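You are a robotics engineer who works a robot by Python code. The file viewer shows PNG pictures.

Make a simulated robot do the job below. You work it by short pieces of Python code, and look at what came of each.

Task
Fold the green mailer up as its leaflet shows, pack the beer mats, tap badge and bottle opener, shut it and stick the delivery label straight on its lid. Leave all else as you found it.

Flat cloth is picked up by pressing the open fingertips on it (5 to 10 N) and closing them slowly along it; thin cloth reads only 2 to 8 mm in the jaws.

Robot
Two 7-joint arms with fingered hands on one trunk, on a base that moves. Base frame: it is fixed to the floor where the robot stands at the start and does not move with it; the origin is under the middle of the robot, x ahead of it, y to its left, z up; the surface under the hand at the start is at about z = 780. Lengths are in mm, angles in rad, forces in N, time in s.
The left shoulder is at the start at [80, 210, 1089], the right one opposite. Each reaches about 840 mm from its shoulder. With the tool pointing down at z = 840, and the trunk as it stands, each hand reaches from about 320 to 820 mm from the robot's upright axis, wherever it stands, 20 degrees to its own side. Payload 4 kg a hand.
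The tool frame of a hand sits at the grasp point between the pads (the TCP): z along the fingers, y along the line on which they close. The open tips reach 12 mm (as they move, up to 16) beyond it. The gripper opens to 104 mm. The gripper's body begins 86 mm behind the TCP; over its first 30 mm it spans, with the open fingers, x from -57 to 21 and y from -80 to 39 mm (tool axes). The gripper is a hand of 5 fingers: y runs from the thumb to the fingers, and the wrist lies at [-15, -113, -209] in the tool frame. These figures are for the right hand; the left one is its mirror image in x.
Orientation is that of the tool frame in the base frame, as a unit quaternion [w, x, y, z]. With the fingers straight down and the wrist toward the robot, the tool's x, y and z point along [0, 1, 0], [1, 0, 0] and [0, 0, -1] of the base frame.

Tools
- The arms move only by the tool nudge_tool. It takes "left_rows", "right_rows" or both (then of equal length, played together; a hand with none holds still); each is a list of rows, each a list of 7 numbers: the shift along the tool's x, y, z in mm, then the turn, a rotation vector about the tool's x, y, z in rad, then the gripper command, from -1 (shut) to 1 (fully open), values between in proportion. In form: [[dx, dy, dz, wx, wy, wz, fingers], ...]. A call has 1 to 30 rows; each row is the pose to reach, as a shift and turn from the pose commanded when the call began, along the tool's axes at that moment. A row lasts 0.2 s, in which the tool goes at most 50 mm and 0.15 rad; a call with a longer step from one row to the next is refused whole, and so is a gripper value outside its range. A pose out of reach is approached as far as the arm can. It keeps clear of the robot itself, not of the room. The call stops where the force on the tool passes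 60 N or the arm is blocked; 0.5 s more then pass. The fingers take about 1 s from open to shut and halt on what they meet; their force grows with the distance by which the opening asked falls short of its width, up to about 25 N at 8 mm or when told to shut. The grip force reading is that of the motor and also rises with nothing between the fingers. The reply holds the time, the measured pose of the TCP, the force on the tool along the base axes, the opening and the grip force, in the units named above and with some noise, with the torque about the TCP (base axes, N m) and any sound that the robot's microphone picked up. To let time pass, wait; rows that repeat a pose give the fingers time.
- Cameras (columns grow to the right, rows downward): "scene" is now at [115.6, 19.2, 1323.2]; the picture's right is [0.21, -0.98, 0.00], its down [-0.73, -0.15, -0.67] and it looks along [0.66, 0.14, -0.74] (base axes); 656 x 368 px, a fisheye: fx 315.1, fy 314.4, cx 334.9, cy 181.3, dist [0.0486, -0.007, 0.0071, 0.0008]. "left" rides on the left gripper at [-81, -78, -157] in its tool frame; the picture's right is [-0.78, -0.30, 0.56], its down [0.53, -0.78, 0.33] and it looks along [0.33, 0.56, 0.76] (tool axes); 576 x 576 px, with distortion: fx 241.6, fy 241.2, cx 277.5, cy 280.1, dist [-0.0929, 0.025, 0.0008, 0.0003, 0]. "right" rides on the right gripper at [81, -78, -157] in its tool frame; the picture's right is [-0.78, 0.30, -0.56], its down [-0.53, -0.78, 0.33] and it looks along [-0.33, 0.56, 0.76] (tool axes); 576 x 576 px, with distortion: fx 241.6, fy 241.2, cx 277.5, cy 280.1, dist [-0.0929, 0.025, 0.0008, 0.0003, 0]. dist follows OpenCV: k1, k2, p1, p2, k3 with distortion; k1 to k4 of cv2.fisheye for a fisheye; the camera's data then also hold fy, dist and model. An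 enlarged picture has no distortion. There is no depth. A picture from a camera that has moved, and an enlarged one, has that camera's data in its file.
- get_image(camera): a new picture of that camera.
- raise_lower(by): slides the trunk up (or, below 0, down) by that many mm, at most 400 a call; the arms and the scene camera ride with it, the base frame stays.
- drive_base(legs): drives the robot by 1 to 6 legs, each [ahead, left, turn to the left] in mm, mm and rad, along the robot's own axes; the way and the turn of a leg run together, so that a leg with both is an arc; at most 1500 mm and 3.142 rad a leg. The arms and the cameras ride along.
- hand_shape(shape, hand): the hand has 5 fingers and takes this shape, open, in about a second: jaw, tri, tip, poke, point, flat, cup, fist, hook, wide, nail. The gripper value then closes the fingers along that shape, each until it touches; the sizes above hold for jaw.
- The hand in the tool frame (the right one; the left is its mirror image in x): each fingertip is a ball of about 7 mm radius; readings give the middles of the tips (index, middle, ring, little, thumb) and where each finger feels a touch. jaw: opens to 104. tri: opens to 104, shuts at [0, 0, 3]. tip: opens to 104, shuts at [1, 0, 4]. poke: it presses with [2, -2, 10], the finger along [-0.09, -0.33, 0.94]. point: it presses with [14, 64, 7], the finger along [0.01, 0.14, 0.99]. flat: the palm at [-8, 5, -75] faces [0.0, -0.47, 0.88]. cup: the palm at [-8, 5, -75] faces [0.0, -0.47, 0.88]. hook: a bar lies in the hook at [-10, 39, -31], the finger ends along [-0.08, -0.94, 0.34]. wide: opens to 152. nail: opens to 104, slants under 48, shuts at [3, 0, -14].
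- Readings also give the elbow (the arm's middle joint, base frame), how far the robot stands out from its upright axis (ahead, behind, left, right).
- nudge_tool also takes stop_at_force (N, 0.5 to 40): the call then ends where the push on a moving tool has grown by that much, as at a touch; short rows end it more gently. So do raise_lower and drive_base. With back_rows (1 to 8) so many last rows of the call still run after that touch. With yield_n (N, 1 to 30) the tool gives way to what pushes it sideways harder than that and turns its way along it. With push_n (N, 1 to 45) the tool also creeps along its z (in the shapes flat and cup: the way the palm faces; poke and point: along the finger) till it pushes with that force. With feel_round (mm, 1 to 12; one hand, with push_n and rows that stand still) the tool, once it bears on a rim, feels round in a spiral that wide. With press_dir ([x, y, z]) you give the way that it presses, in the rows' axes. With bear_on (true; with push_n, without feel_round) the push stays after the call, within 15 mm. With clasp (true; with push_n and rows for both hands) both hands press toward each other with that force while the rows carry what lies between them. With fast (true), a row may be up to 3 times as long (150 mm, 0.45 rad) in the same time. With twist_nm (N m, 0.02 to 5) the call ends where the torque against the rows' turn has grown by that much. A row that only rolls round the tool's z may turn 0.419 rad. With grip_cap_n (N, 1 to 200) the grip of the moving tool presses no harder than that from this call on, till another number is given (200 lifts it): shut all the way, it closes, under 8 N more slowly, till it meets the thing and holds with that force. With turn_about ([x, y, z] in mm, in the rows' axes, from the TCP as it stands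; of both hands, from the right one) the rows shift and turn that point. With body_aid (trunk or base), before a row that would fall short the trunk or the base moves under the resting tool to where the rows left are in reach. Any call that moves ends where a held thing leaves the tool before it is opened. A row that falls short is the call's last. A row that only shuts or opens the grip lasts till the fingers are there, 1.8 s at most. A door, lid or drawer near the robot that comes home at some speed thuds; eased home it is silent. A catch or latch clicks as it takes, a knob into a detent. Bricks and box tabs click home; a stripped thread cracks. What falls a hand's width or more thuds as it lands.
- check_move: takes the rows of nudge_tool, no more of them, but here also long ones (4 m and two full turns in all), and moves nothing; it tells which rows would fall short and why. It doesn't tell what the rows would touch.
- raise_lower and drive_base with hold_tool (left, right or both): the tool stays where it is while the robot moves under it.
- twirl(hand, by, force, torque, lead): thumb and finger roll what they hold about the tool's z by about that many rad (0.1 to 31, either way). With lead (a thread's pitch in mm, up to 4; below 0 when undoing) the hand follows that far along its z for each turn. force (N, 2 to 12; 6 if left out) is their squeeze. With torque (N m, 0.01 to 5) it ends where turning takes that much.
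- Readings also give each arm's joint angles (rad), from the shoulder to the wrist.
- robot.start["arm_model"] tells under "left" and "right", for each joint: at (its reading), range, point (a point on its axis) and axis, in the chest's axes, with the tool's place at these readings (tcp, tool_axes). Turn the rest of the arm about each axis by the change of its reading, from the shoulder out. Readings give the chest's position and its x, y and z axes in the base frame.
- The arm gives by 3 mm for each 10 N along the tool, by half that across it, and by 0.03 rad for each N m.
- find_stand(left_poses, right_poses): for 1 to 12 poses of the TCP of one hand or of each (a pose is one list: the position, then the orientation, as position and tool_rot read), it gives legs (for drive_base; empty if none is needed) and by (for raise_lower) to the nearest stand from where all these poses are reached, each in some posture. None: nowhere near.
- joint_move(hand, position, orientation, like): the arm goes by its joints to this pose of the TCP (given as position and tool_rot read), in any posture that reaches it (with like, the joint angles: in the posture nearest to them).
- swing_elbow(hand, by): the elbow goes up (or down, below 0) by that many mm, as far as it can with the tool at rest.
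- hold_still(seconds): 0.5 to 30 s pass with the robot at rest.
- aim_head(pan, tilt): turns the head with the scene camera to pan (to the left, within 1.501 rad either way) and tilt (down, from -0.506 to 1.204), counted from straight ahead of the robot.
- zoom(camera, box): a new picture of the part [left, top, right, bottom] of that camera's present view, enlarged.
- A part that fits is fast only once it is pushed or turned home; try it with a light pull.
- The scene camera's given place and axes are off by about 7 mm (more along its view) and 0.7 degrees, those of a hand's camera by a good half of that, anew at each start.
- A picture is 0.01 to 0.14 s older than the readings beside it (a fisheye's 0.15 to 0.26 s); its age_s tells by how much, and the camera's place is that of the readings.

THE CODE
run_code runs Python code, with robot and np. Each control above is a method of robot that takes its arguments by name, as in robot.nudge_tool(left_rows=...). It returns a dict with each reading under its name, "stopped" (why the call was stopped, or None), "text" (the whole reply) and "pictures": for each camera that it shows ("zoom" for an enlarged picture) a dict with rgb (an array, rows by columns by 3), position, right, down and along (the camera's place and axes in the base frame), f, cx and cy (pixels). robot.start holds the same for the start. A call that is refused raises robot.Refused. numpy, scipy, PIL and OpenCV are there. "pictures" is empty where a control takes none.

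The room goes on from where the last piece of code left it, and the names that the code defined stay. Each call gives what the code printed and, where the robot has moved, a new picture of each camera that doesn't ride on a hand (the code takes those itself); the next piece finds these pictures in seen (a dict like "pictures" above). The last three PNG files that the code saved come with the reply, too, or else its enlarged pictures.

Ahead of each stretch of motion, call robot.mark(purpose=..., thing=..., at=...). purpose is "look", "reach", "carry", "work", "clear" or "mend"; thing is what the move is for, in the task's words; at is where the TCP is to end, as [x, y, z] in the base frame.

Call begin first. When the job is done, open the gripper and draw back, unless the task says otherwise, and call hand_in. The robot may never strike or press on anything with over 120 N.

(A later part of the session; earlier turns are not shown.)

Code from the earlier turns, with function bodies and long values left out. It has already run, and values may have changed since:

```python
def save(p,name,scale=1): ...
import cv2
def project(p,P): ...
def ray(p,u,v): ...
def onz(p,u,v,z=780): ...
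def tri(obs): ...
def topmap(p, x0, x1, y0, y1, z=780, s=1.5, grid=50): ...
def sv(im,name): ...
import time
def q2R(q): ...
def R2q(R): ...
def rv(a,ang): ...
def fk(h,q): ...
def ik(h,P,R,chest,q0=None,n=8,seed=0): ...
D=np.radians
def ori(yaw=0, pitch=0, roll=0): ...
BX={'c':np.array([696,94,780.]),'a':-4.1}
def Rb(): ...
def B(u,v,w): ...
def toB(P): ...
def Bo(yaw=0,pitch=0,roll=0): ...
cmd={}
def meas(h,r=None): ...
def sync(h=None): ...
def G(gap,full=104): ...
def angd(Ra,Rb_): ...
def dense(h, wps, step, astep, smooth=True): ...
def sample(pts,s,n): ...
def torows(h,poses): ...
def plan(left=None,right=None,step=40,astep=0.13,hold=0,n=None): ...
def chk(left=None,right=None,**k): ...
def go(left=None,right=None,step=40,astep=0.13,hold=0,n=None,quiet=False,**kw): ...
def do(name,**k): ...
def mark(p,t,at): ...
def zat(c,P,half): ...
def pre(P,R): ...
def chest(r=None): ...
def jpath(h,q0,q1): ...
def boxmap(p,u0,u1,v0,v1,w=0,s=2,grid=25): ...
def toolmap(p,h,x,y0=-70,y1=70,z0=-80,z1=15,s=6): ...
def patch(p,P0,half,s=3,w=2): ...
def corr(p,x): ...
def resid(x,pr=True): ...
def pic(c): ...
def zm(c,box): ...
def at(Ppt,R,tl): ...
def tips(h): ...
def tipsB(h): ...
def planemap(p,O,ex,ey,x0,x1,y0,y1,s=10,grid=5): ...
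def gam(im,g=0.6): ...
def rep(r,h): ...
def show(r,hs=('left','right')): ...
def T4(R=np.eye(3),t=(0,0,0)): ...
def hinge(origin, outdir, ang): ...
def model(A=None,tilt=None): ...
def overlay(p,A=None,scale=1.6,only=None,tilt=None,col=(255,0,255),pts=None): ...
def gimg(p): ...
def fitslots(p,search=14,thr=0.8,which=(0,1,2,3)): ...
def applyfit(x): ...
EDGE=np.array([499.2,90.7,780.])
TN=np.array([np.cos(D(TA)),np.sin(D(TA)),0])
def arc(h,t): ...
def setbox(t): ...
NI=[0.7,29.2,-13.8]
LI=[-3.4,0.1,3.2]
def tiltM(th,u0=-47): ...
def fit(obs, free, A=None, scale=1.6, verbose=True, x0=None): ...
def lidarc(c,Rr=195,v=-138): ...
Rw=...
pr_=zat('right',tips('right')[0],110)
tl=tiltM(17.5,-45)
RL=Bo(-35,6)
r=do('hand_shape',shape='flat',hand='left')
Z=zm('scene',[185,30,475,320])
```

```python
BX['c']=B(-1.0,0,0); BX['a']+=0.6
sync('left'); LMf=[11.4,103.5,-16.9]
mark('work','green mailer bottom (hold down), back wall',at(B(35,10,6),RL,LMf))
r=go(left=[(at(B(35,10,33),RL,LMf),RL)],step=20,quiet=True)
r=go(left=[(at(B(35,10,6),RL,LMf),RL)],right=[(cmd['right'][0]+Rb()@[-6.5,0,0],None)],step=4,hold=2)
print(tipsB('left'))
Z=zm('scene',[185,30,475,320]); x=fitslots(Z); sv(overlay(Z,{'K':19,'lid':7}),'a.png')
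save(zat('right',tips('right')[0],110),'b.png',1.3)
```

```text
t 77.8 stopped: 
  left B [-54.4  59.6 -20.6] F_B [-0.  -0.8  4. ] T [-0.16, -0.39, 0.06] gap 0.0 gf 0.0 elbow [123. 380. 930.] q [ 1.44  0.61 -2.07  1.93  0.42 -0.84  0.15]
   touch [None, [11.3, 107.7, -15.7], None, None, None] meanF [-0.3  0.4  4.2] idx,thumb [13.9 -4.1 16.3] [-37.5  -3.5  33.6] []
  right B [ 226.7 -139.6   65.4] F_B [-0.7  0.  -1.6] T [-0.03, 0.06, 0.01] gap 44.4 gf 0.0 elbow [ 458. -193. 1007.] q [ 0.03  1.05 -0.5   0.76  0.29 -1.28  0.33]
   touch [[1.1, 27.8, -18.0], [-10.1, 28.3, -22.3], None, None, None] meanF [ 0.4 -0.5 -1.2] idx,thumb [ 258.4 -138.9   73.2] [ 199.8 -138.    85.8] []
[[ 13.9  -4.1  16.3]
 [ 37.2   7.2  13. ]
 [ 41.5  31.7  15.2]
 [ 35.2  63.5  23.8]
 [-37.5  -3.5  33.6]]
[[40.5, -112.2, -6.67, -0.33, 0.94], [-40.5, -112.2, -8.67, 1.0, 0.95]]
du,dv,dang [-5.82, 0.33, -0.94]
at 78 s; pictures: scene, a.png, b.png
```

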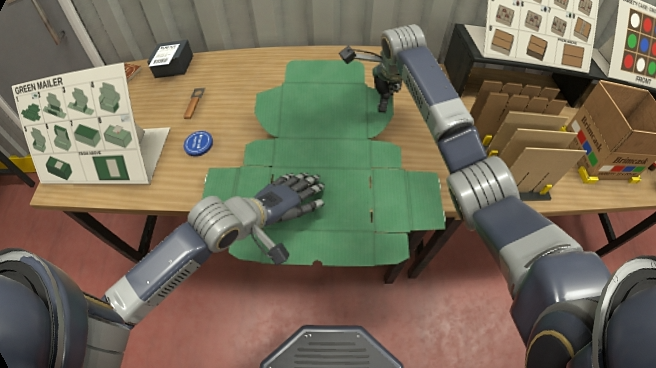

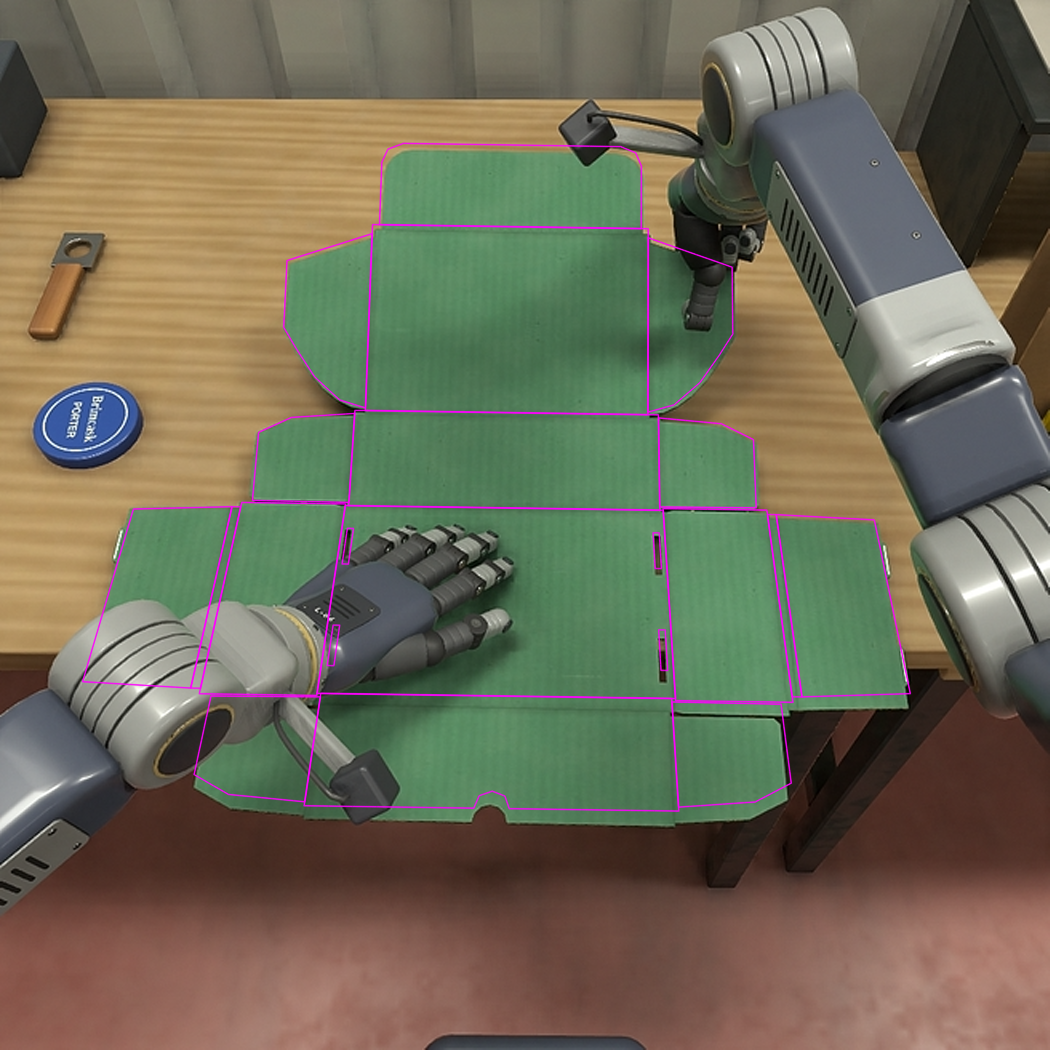

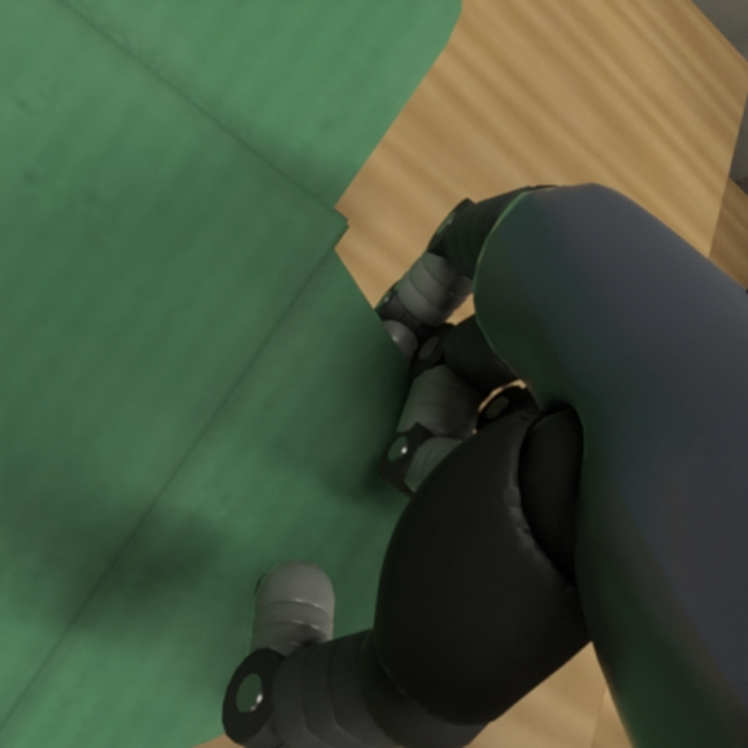

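```python
P,R=cmd['left']
r=go(left=[(P+[0,0,-9],None)],right=[(cmd['right'][0]+Rb()@[-1,0,0],None)],step=3,hold=2)
print(tipsB('left'))
Z=zm('scene',[185,30,475,320]); x=fitslots(Z,search=16)
```

```text
t 79.0 stopped: 
  left B [-51.8  59.1 -26.7] F_B [0.2 1.2 8. ] T [-0.29, -0.68, 0.08] gap 0.0 gf 0.0 elbow [120. 377. 927.] q [ 1.45  0.61 -2.09  1.91  0.41 -0.8   0.15]
   touch [None, [11.0, 106.9, -15.5], None, None, None] meanF [-0.1  0.8  7. ] idx,thumb [16.3 -4.4 11.3] [-35.4  -3.8  28. ] []
  right B [ 224.2 -139.6   66.6] F_B [ 0.2 -1.  -1.4] T [0.0, 0.05, -0.02] gap 44.4 gf 0.1 elbow [ 456. -194. 1001.] q [ 0.03  1.04 -0.5   0.78  0.28 -1.29  0.33]
   touch [[0.4, 26.0, -17.3], [-10.1, 25.8, -22.9], None, None, None] meanF [ 0.9 -0.5 -1.6] idx,thumb [ 254.7 -138.2   75.7] [ 197.4 -138.    87. ] []
[[ 16.3  -4.4  11.3]
 [ 38.7   7.6   7.1]
 [ 43.8  31.5  10.4]
 [ 37.3  63.3  18.8]
 [-35.4  -3.8  28. ]]
[[40.5, -112.2, -8.33, 0.67, 0.96], [-40.5, -112.2, -8.33, 1.33, 0.96]]
du,dv,dang [-7.41, 1.0, -0.47]
at 79 s; pictures: scene, 150_zoom.png
```

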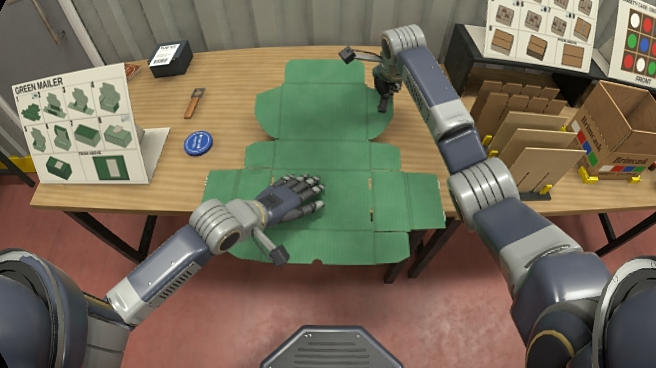

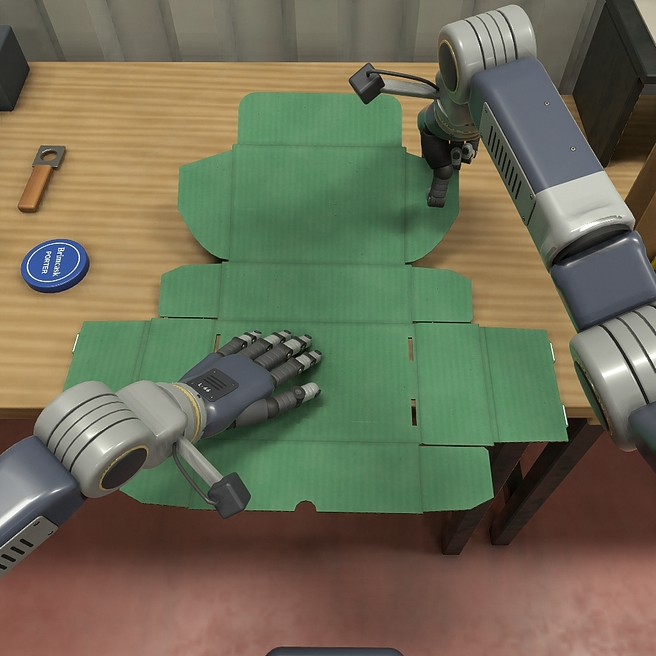

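```python
applyfit(x); print((BX['c']-EDGE)@TN)
r=go(left=[(cmd['left'][0]+[0,0,-6],None)],step=3,quiet=True)
sync('right')
def lidarc(c,v=-138.5):
    Rr=np.interp(c,[24,50,80],[199.5,196.5,194]); a=D(c); p=B(76.5+Rr*np.cos(a)+8*np.sin(a),v,1+Rr*np.sin(a)-8*np.cos(a)); R=Bo(np.interp(c,[25,130],[0,8]),np.interp(c,[25,60,130],[-10,0,22])); return (at(p,R,NI),R)
mark('work','green mailer back wall',lidarc(130)[0])
r=go(right=[lidarc(c) for c in np.arange(28,71,3.5)],step=13,hold=2); show(r,['left'])
Z=zm('scene',[185,10,475,300]); sv(overlay(Z,{'K':62,'lid':12}),'a.png')
```

```text
35.34793693669176
t 83.2 stopped: 
  right B [ 123.2 -142.5  167.7] F_B [2.4 1.6 2.3] T [-0.03, -0.04, -0.01] gap 43.6 gf 0.1 elbow [ 400. -232.  941.] q [ 0.19  0.77 -0.54  1.65  0.17 -1.64  0.37]
   touch [[2.8, 24.1, -16.3], [-9.3, 22.5, -22.9], None, None, None] meanF [2.4 1.1 3.1] idx,thumb [ 150.8 -139.4  183.4] [  92.5 -142.8  181.6] []
t 83.2 stopped: 
  left B [-43.7  56.5 -28.9] F_B [ 1.   1.3 13.5] T [-0.51, -1.29, 0.01] gap 0.0 gf 0.0 elbow [113. 380. 928.] q [ 1.47  0.61 -2.12  1.89  0.4  -0.75  0.15]
   touch [None, [10.5, 105.7, -16.1], None, None, None] meanF [-0.2  0.6 13.5] idx,thumb [24.8 -4.9 10.9] [-27.8  -5.3  27.1] []
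at 83 s; pictures: scene, a.png
```

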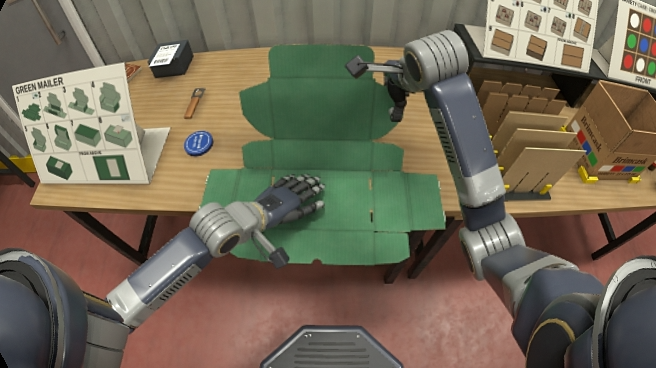

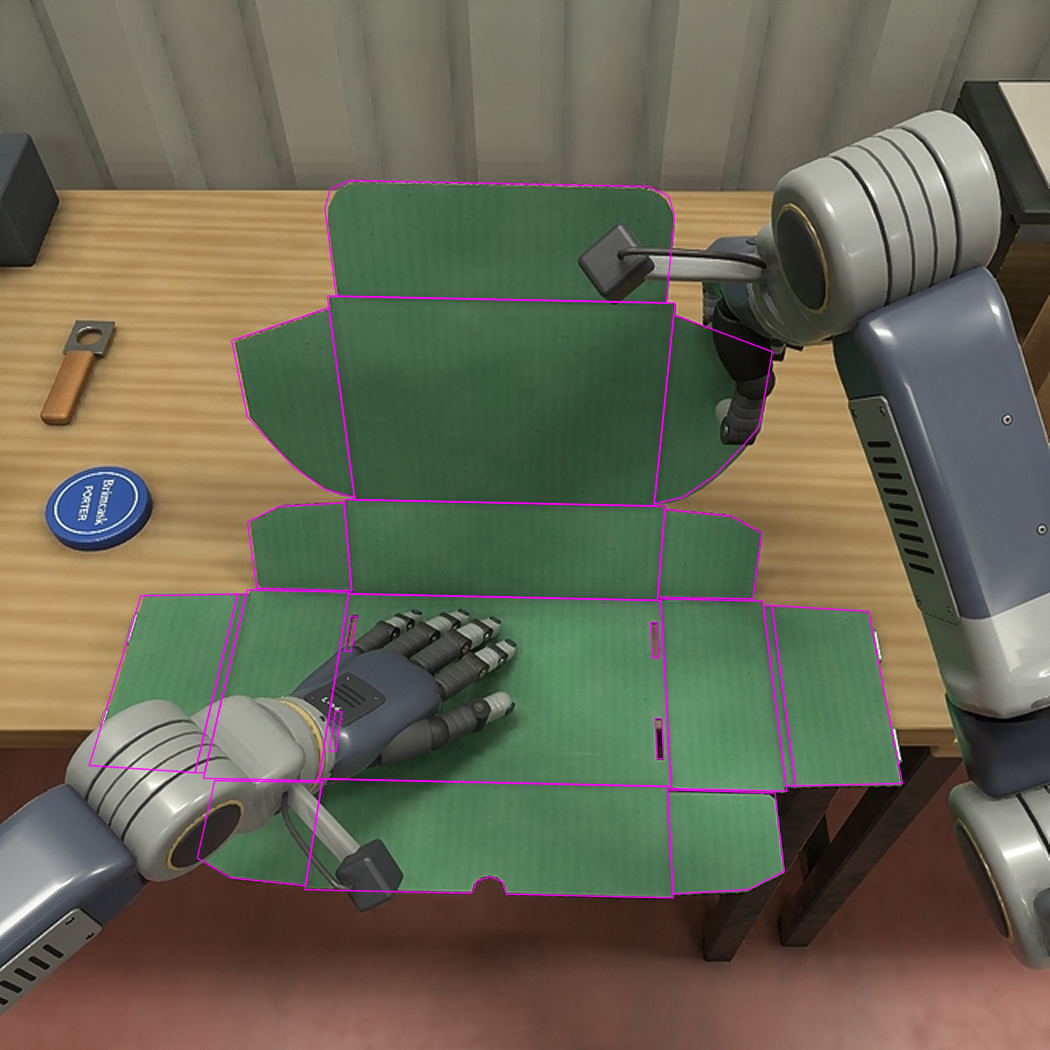

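```python
def lidarc(c,v=-138.5):
    Rr=np.interp(c,[70,85],[195,196.5]); a=D(c); p=B(76.5+Rr*np.cos(a)+8*np.sin(a),v,1+Rr*np.sin(a)-8*np.cos(a)); R=Bo(np.interp(c,[25,130],[0,8]),np.interp(c,[25,60,130],[-10,0,22])); return (at(p,R,NI),R)
r=go(right=[lidarc(c) for c in np.arange(73,115.1,3.5)],step=13,hold=3); show(r,['left'])
Z=zm('scene',[185,10,475,300]); sv(overlay(Z,{'K':107,'lid':12}),'a.png')
pl_=pic('left'); sv(overlay(pl_,{'K':107,'lid':12}),'b.png')
```

```text
t 87.3 stopped: 
  right B [ -22.7 -144.4  159.3] F_B [0.3 0.4 0.7] T [-0.02, 0.0, -0.05] gap 44.2 gf 0.1 elbow [ 221. -232.  871.] q [ 0.37  0.11 -0.72  2.33 -0.15 -1.49  0.22]
   touch [[2.0, 23.1, -12.8], None, None, None, None] meanF [ 0.8 -0.2  0.4] idx,thumb [  -0.  -140.2  181.3] [ -55.8 -146.8  165.2] []
t 87.3 stopped: 
  left B [-43.9  56.2 -28.6] F_B [-0.1 -0.1 14.3] T [-0.52, -1.28, 0.01] gap 0.0 gf 0.0 elbow [116. 379. 930.] q [ 1.47  0.61 -2.12  1.89  0.4  -0.75  0.15]
   touch [None, [11.2, 106.2, -16.2], None, None, None] meanF [ 0.4  0.4 13.6] idx,thumb [24.6 -5.2 11.2] [-28.   -5.6  27.4] []
at 87 s; pictures: scene, a.png, b.png
```

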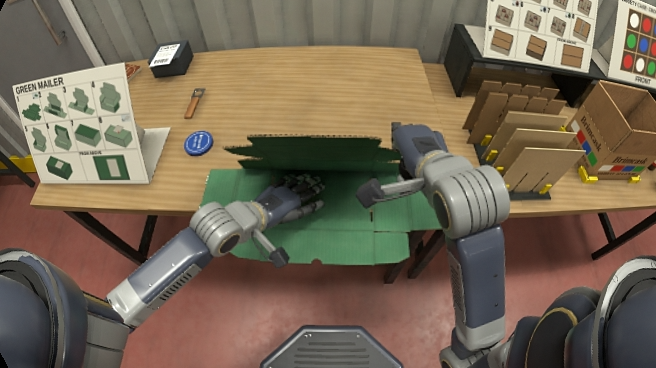

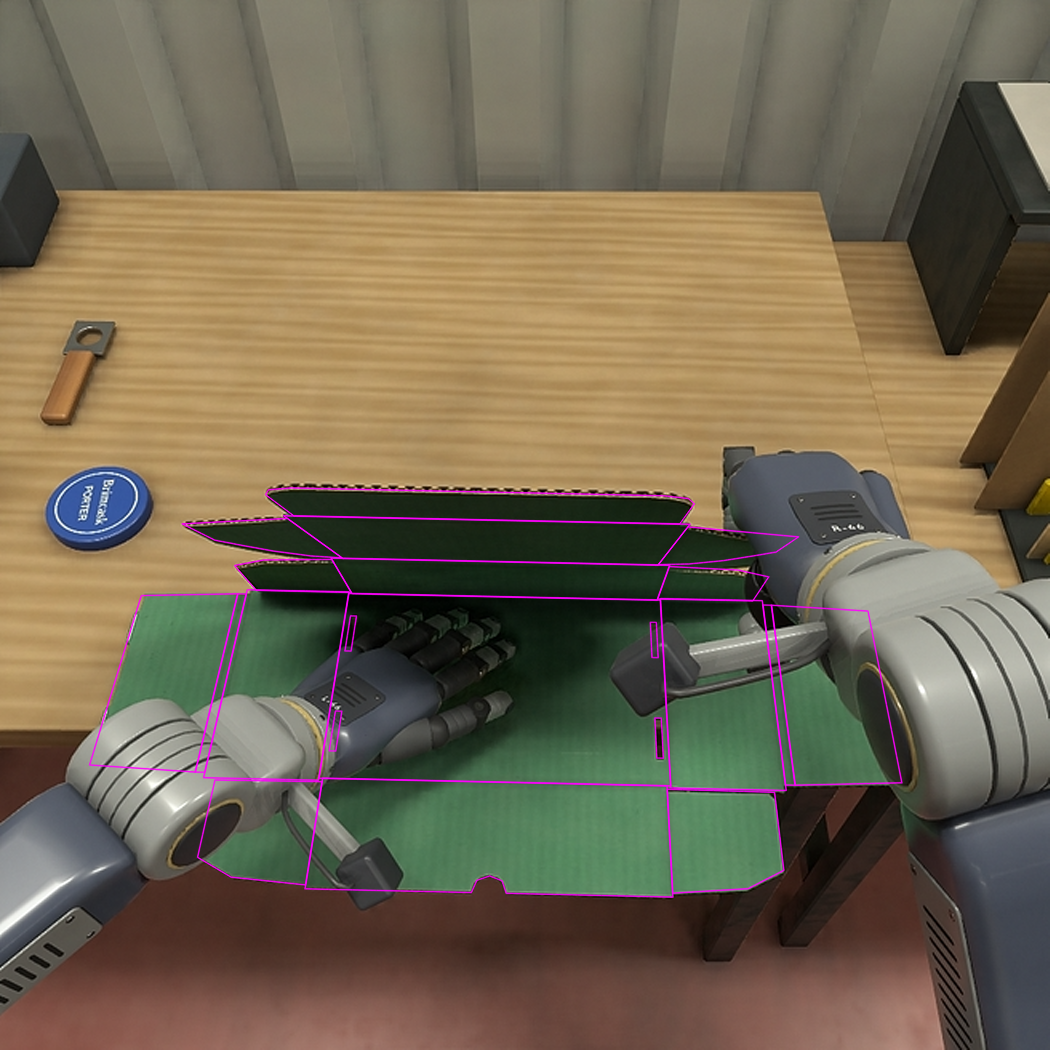

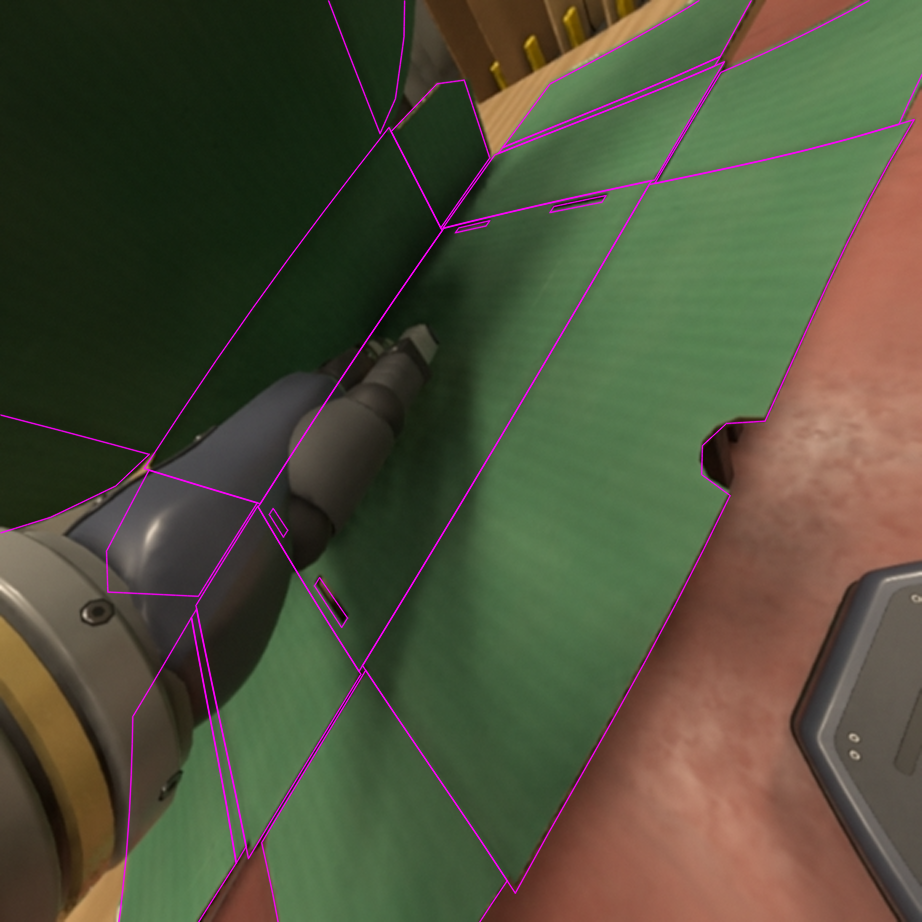

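```python
mark('clear','green mailer back wall',lidarc(85)[0])
r=go(right=[lidarc(c) for c in np.arange(110,84.9,-5)],step=17,hold=2)
Z=zm('scene',[185,10,475,300]); sv(overlay(Z,{'K':90,'lid':0}),'a.png')
```

```text
t 89.0 stopped: 
  right B [  76.4 -143.5  178.5] F_B [ 0.6 -2.8  3.6] T [0.02, -0.03, -0.04] gap 43.9 gf 0.1 elbow [ 372. -243.  919.] q [ 0.26  0.64 -0.6   1.91  0.12 -1.68  0.39]
   touch [None, [-7.5, 17.7, -23.4], None, None, None] meanF [ 1.  -2.4  3.3] idx,thumb [ 102.5 -140.3  196.6] [  44.6 -144.4  189.6] []
at 89 s; pictures: scene, a.png
```

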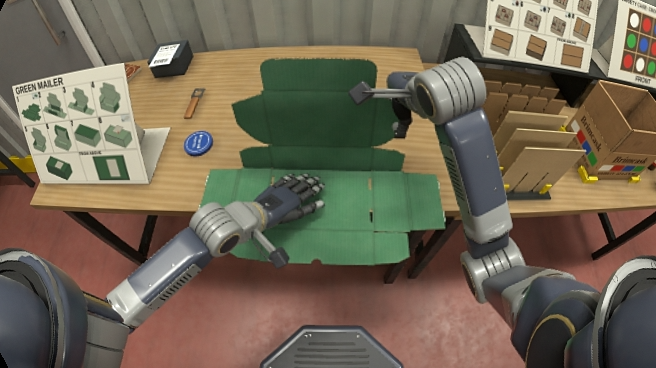

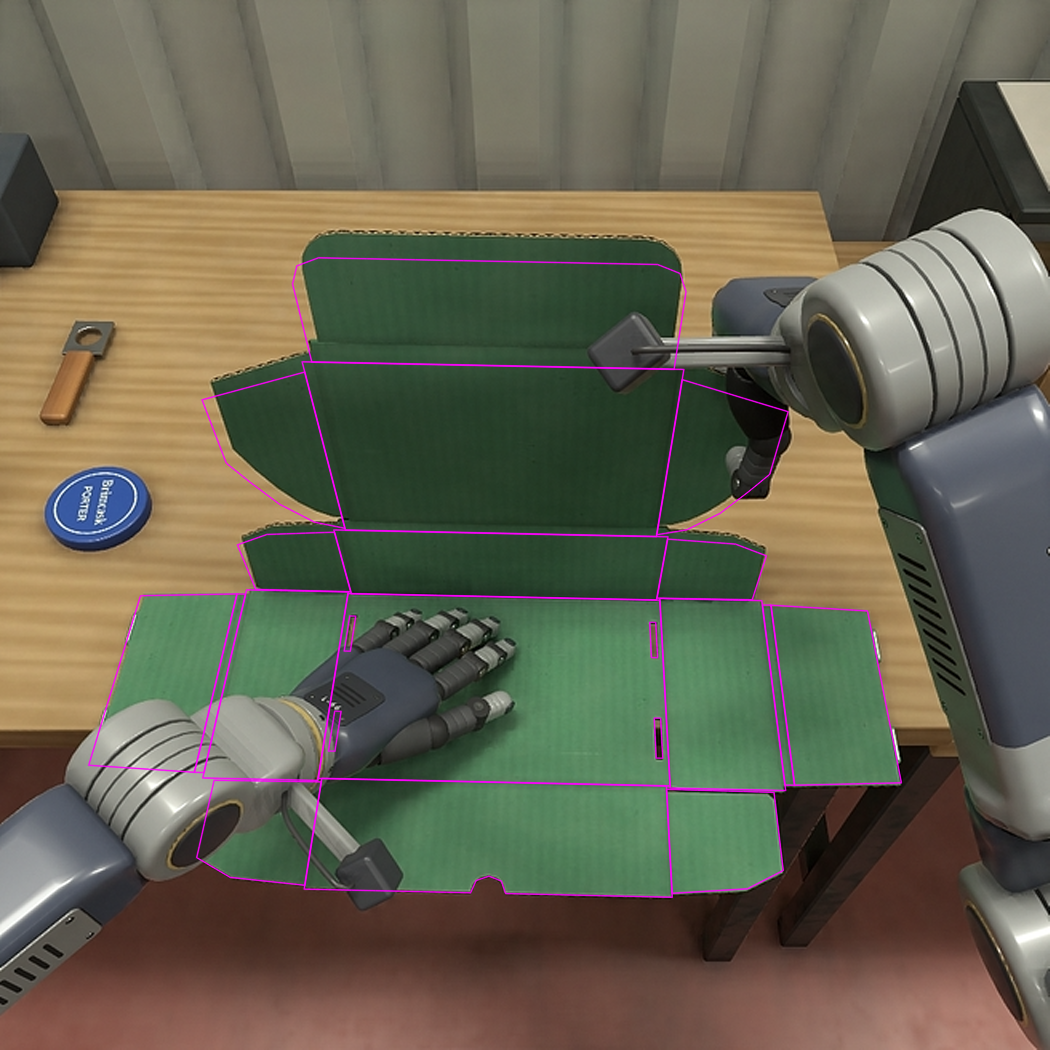

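```python
r=go(right=[(cmd['right'][0]+[0,0,6],None)],step=6,hold=2)
Z=zm('scene',[185,10,475,300]); sv(overlay(Z,{'K':86,'lid':0}),'a.png')
```

```text
t 89.8 stopped: 
  right B [  76.9 -142.8  183.2] F_B [ 0.3 -1.4  0.3] T [0.02, 0.02, -0.04] gap 44.8 gf 0.2 elbow [ 372. -240.  920.] q [ 0.25  0.66 -0.6   1.91  0.13 -1.7   0.39]
   touch [[1.7, 22.7, -14.3], None, None, None, None] meanF [-0.  -0.5 -0.8] idx,thumb [ 103.  -139.4  201.3] [  45.2 -143.9  194.4] []
at 90 s; pictures: scene, a.png
```

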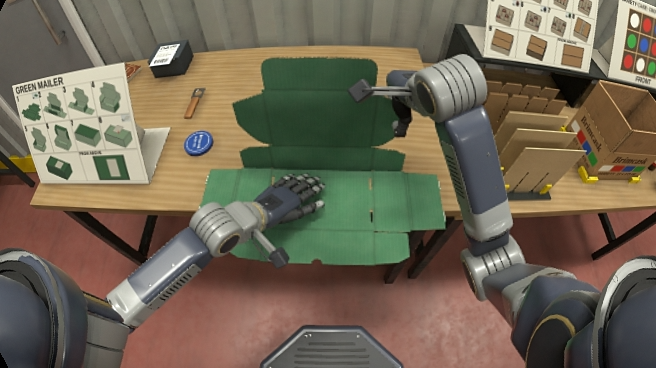

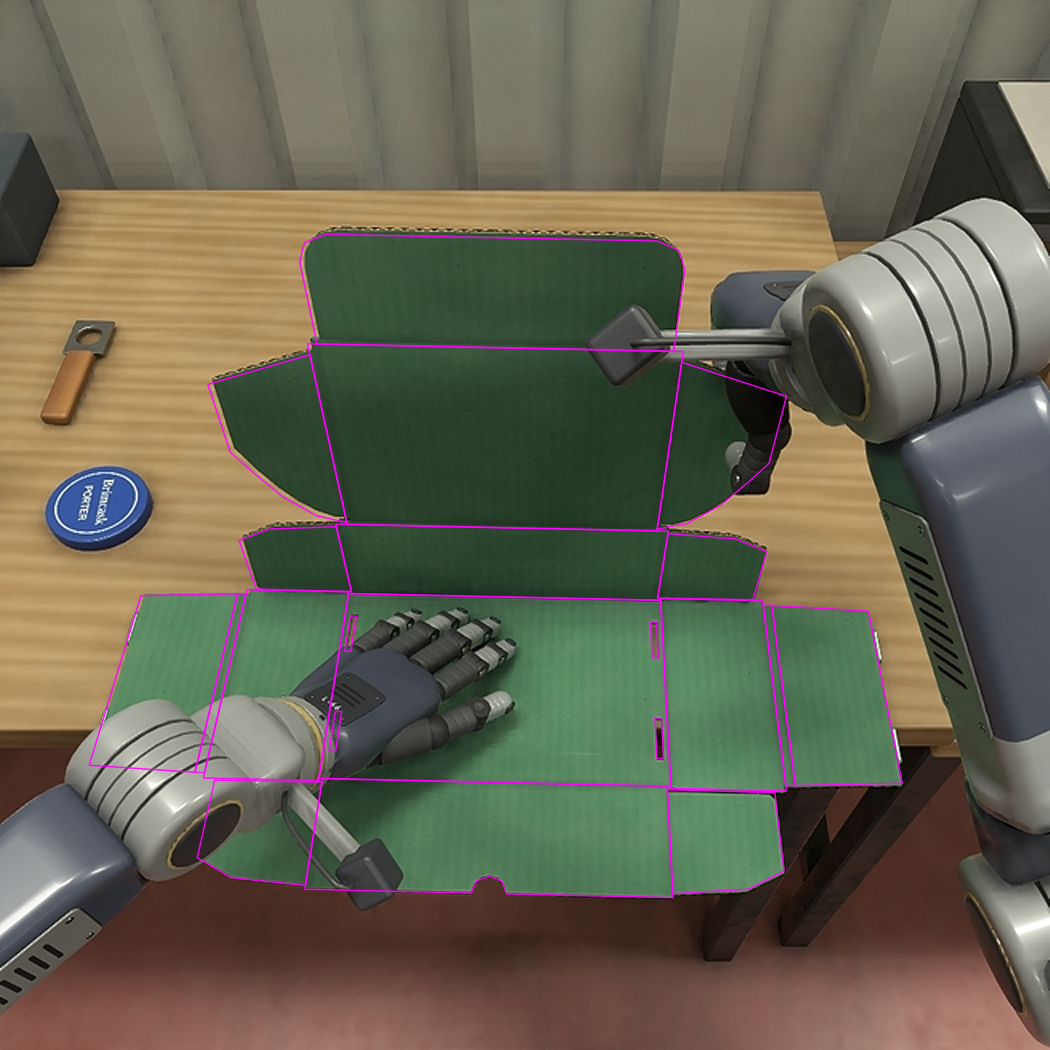

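```python
r=go(right=[(cmd['right'][0]+Rb()@[18,0,-2],None)],step=9,hold=2)
Z=zm('scene',[185,10,475,300]); sv(overlay(Z,{'K':83,'lid':0}),'a.png')
```

```text
t 90.8 stopped: 
  right B [  93.5 -141.4  182.3] F_B [ 1.  -0.7 -0.5] T [0.02, -0.02, 0.03] gap 45.1 gf 0.1 elbow [ 384. -241.  928.] q [ 0.24  0.68 -0.58  1.84  0.14 -1.66  0.38]
   touch None meanF [-0.2  0.   0.2] idx,thumb [ 119.5 -137.9  200.3] [  61.7 -142.5  193.5] []
at 91 s; pictures: scene, a.png
```

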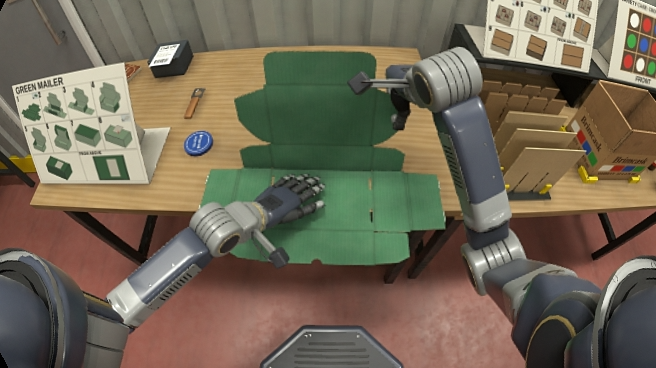

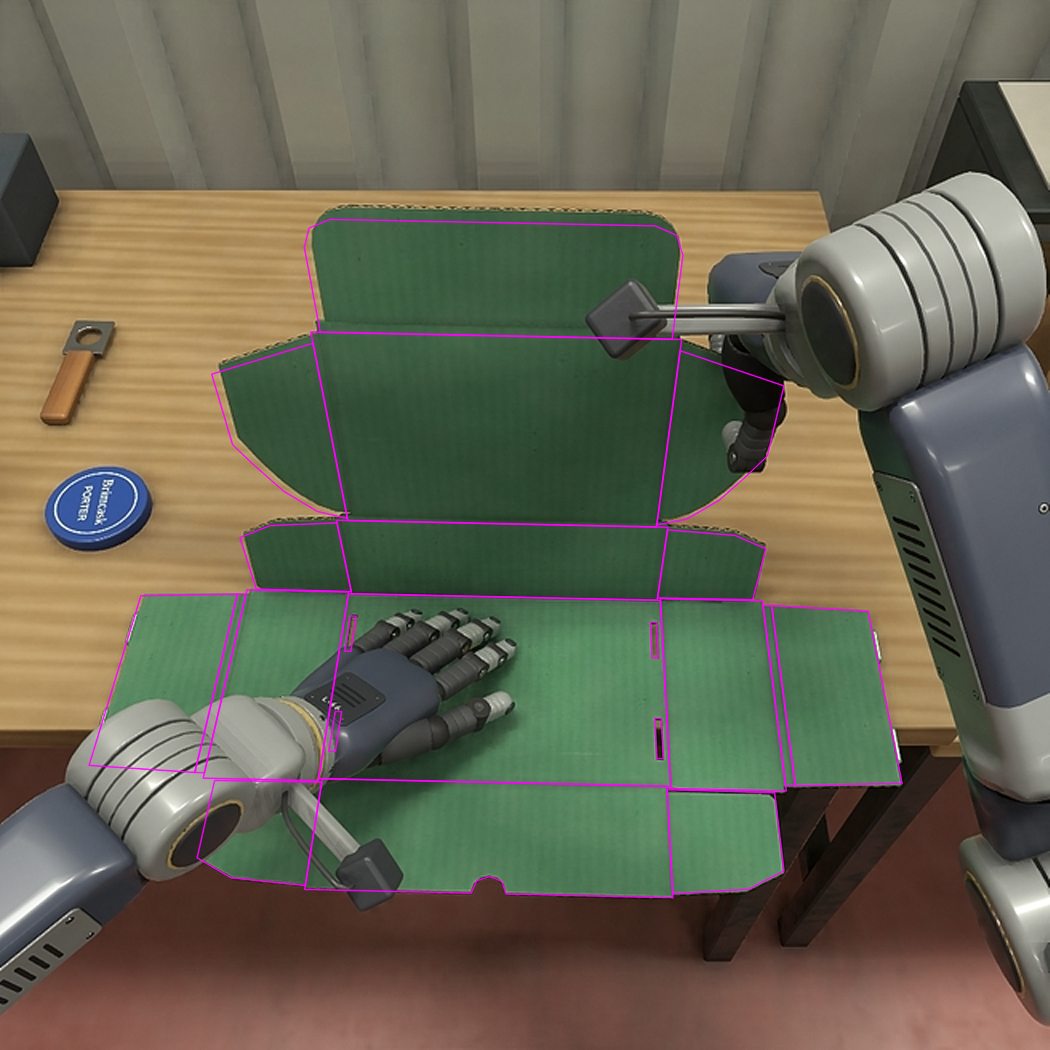

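```python
def lidarc(c,Rr=197.5,v=-138.5):
    a=D(c); p=B(76.5+Rr*np.cos(a)+8*np.sin(a),v,1+Rr*np.sin(a)-8*np.cos(a)); R=Bo(np.interp(c,[25,130],[0,8]),np.interp(c,[25,60,130],[-10,0,22])); return (at(p,R,NI),R)
mark('work','green mailer back wall',lidarc(122.5)[0])
r=go(right=[lidarc(c) for c in np.linspace(84,122.5,9)],step=17,hold=2)
Z=zm('scene',[185,10,475,300]); sv(overlay(Z,{'K':115,'lid':11}),'a.png')
mark('clear','green mailer back wall',lidarc(88,225)[0])
r=go(right=[lidarc(115,199),lidarc(105,201),lidarc(95,202),lidarc(88,204),lidarc(87,228,-150)],step=20,hold=1)
Z=zm('scene',[185,10,475,300]); sv(overlay(Z,{'K':89,'lid':0}),'b.png')
```

```text
t 93.2 stopped: 
  right B [ -43.1 -143.4  148.6] F_B [0.6 1.4 0.3] T [-0.01, -0.03, -0.01] gap 44.8 gf 0.1 elbow [ 156. -216.  875.] q [ 0.38 -0.11 -0.73  2.39 -0.24 -1.33  0.12]
   touch [[1.6, 24.4, -12.0], None, None, None, None] meanF [1.1 0.2 0.9] idx,thumb [ -19.8 -139.2  171.4] [ -76.4 -146.   153.3] []
t 95.3 stopped: 
  right B [  71.2 -154.8  211.1] F_B [-0.3  0.3 -0.8] T [0.03, -0.01, -0.01] gap 44.8 gf 0.0 elbow [ 387. -247.  936.] q [ 0.28  0.73 -0.58  1.95  0.19 -1.77  0.38]
   touch None meanF None idx,thumb [  98.6 -151.4  229. ] [  39.3 -155.9  222. ] []
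at 95 s; pictures: scene, a.png, b.png
```

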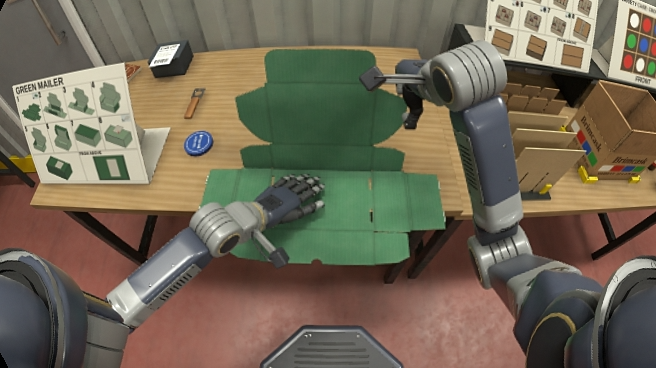

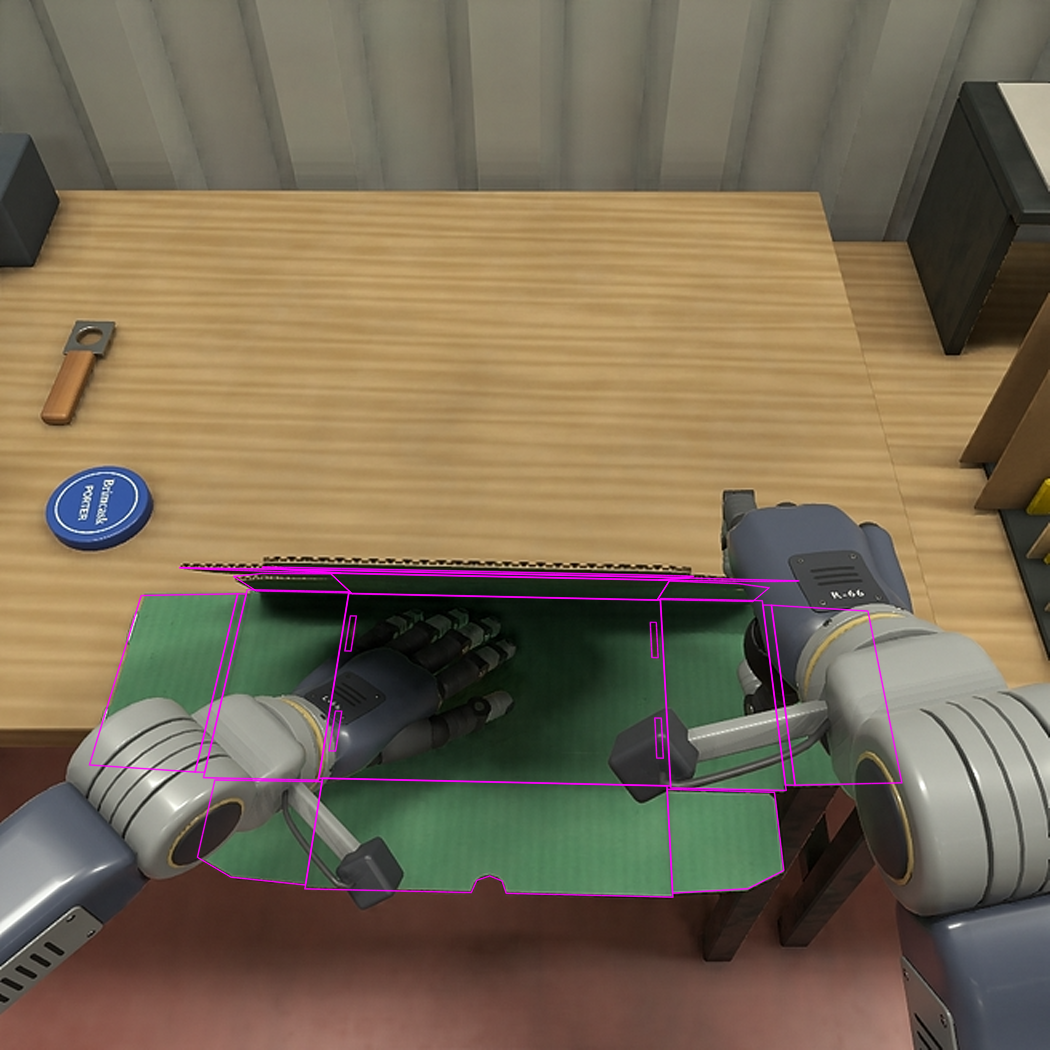

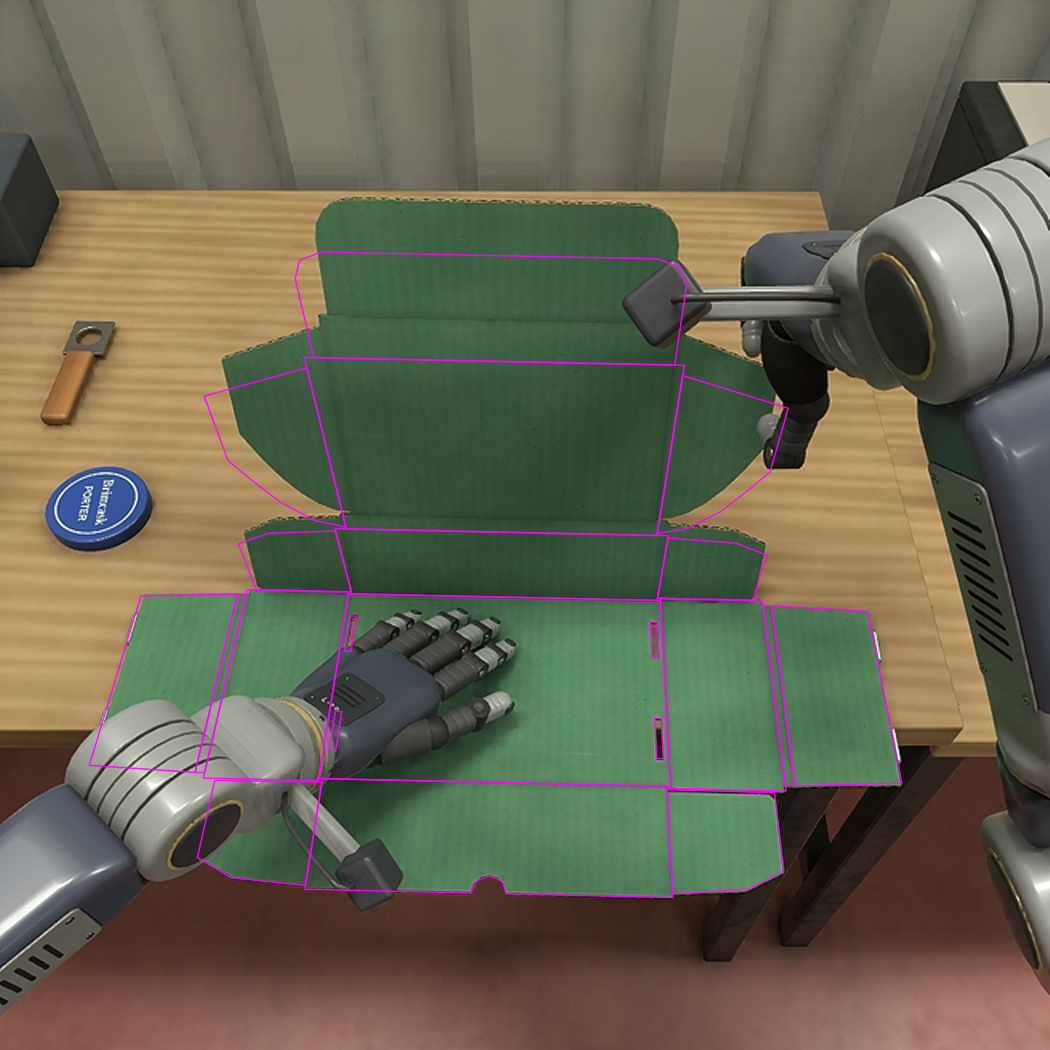

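```python
Zprev=Z
time.sleep(2)
Z=zm('scene',[185,10,475,300]); 
print(fit([(Zprev,'wL',5,223,360),(Zprev,'eKL',2,245,532),(Zprev,'eKR',2,764,543),(Zprev,'lid',2,319,315),(Zprev,'K',2,339,513)],['K','lid'],{'K':80}))
a=np.concatenate([Zprev['rgb'][100:400,100:330],Z['rgb'][100:400,100:330]],1).astype(np.uint8)
sv(cv2.resize(a,None,fx=3,fy=3,interpolation=cv2.INTER_CUBIC),'a.png'); print(robot.get_image(camera='scene').get('t'))
```

```text
{'K': 76.7, 'lid': 1.8} res px [-4.0, -2.0, -3.0, -1.0, 0.0, -0.0, -2.0, -1.0, -1.0, -1.0]
{'K': 76.7, 'lid': 1.8}
None
at 95 s; pictures: a.png
```

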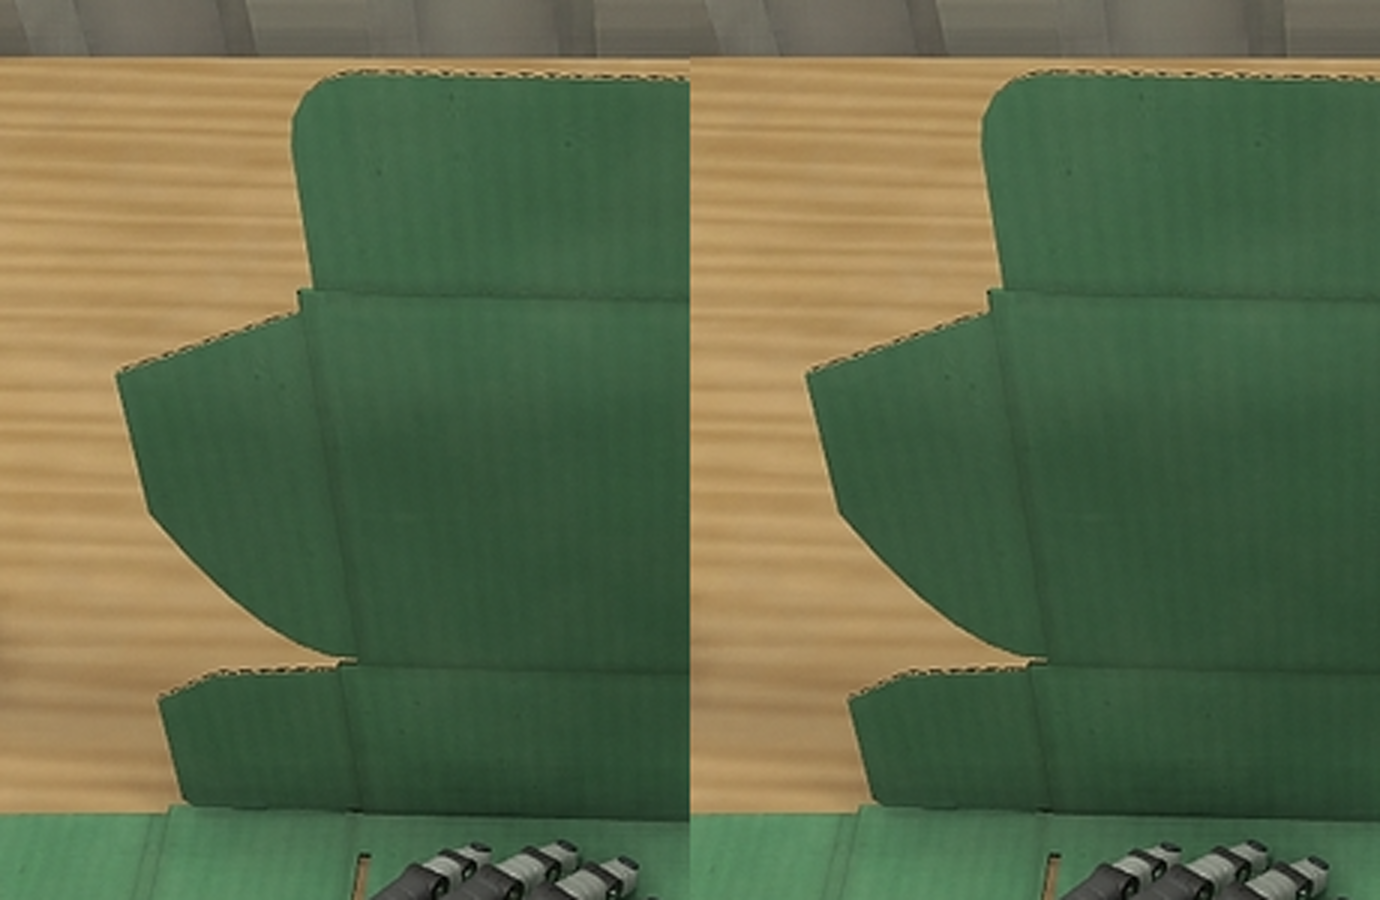

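```python
A={'K':78.5,'lid':0}
TH=[2.2,-30.7,-15.0]
def frontarc(c,Rr=62,v=-75):
    a=D(c); p=B(-76.5-Rr*np.cos(a)-8*np.sin(a),v,1+Rr*np.sin(a)-8*np.cos(a)); R=Bo(35,np.interp(c,[0,60,135],[34,25,8])); return (at(p,R,TH),R)
sync('right'); RF=Bo(35,34)
Rw=[(B(-60,-190,150),Bo(20,22)),(at(B(-178,-95,30),RF,TH),RF),(at(B(-172,-90,-11),RF,TH),RF),(at(B(-140,-75,-11),RF,TH),RF)]
RL=Bo(-80,10)
Lw=[(cmd['left'][0]+[0,0,70],None),(at(B(8,45,60),RL,LI),RL),(at(B(8,45,14),RL,LI),RL)]
chk(Lw,Rw+[frontarc(c) for c in range(0,136,15)],step=50,astep=0.15)
print(toB(chest()[0]))
```

```text
every row is in reach
left fingertips at the last pose, as now bent (base frame): [[560.0, 36.0, 838.0], [583.0, 34.0, 834.0], [602.0, 49.0, 837.0], [615.0, 79.0, 845.0], [518.0, 69.0, 853.0]]
right fingertips at the last pose, as now bent (base frame): [[554.0, 40.0, 837.0], [532.0, 8.0, 865.0], [541.0, -8.0, 873.0], [547.0, -17.0, 879.0], [510.0, 0.0, 830.0]]
[-451.6  -34.7  391.5]
at 95 s; pictures: scene
```

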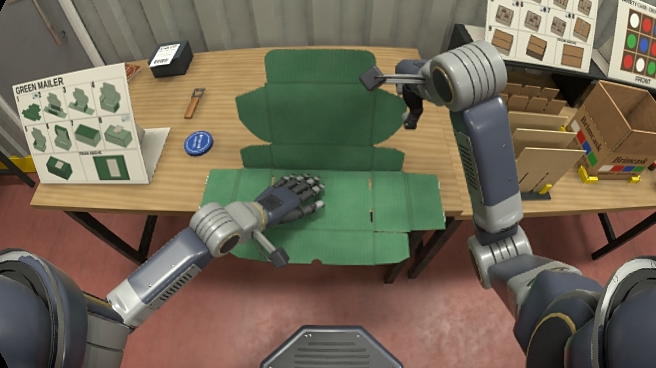

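```python
sync('left')
mark('reach','green mailer bottom (hold) and front wall',at(B(8,62,9),RL,LI))
r=go([(meas('left')[0]+Rb()@[0,10,45],None)],[(B(10,-180,195),Bo(10,16))],quiet=True)
r=do('hand_shape',shape='poke',hand='left')
Lw=[(at(B(0,66,40),Bo(-60,8),LI),Bo(-60,8)),(at(B(8,62,17),RL,LI),RL)]
r=go(Lw,Rw[:2],hold=1)
sync()
r=go(left=[(at(B(8,62,2),RL,LI),RL)],step=3,stop_at_force=8)
r=go(left=[(None,None)],hold=2,push_n=14,bear_on=True)
Z=zm('scene',[185,30,505,350]); x=fitslots(Z); sv(overlay(Z,A),'a.png')
```

```text
!! off left [-0.7 -1.  -9. ] 0.059
!! off left [-1.7 -0.5 -7.6] 0.054
t 101.0 stopped: 
  left B [ 9.4 63.  12.5] F_B [-0.4  1.1  7.4] T [-0.02, 0.04, -0.01] gap 0.0 gf 0.2 elbow [249. 419. 988.] q [ 0.89  0.94 -1.55  1.43  1.63 -1.06 -1.04]
   touch [[-5.4, 1.7, 10.6], None, None, None, None] meanF None idx,thumb [ 6.5 63.3 10. ] [ 3.3 71.  52.7] []
  right B [-149.3  -74.7   34.1] F_B [ 0.2 -0.1  0.1] T [-0.02, -0.01, 0.0] gap 44.8 gf 0.0 elbow [ -29. -240.  986.] q [ 0.05 -0.85 -0.18  2.14  1.23 -0.48 -1.52]
   touch None meanF None idx,thumb [-135.8  -63.9   62.1] [-177.7  -92.5   30.3] []
t 102.2 stopped: stopped in row 3 (left hand): the force on the tool changed by as much as was asked; the commanded pose now li
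  left B [10.9 62.9 12.8] F_B [0.8 0.8 4.1] T [-0.02, 0.02, -0.02] gap 0.0 gf 0.1 elbow [242. 418. 984.] q [ 0.91  0.92 -1.55  1.45  1.62 -1.04 -1.07]
   touch [[-5.6, 4.9, 11.1], None, None, None, None] meanF None idx,thumb [ 9.4 60.9 10.1] [ 3.5 71.5 52.6] []
t 103.4 stopped: 
  left B [11.3 62.9 11.8] F_B [ 1.1 -0.6 12.6] T [-0.12, -0.01, 0.05] gap 0.0 gf 0.0 elbow [239. 419. 986.] q [ 0.92  0.91 -1.55  1.45  1.61 -1.04 -1.07]
   touch [[-4.7, 4.0, 10.4], None, None, None, None] meanF [ 1.2 -0.2 11.2] idx,thumb [ 9.8 60.9  9.1] [ 3.7 71.5 51.6] []
   {'left_still pressing with': 14}
[[40.5, -112.2, -3.67, 1.33, 0.95], [-40.5, 112.2, -2.67, 1.0, 0.94], [-40.5, -112.2, -3.33, 1.67, 0.91]]
du,dv,dang [-3.1, 1.29, -0.19]
at 103 s; pictures: scene, a.png
```

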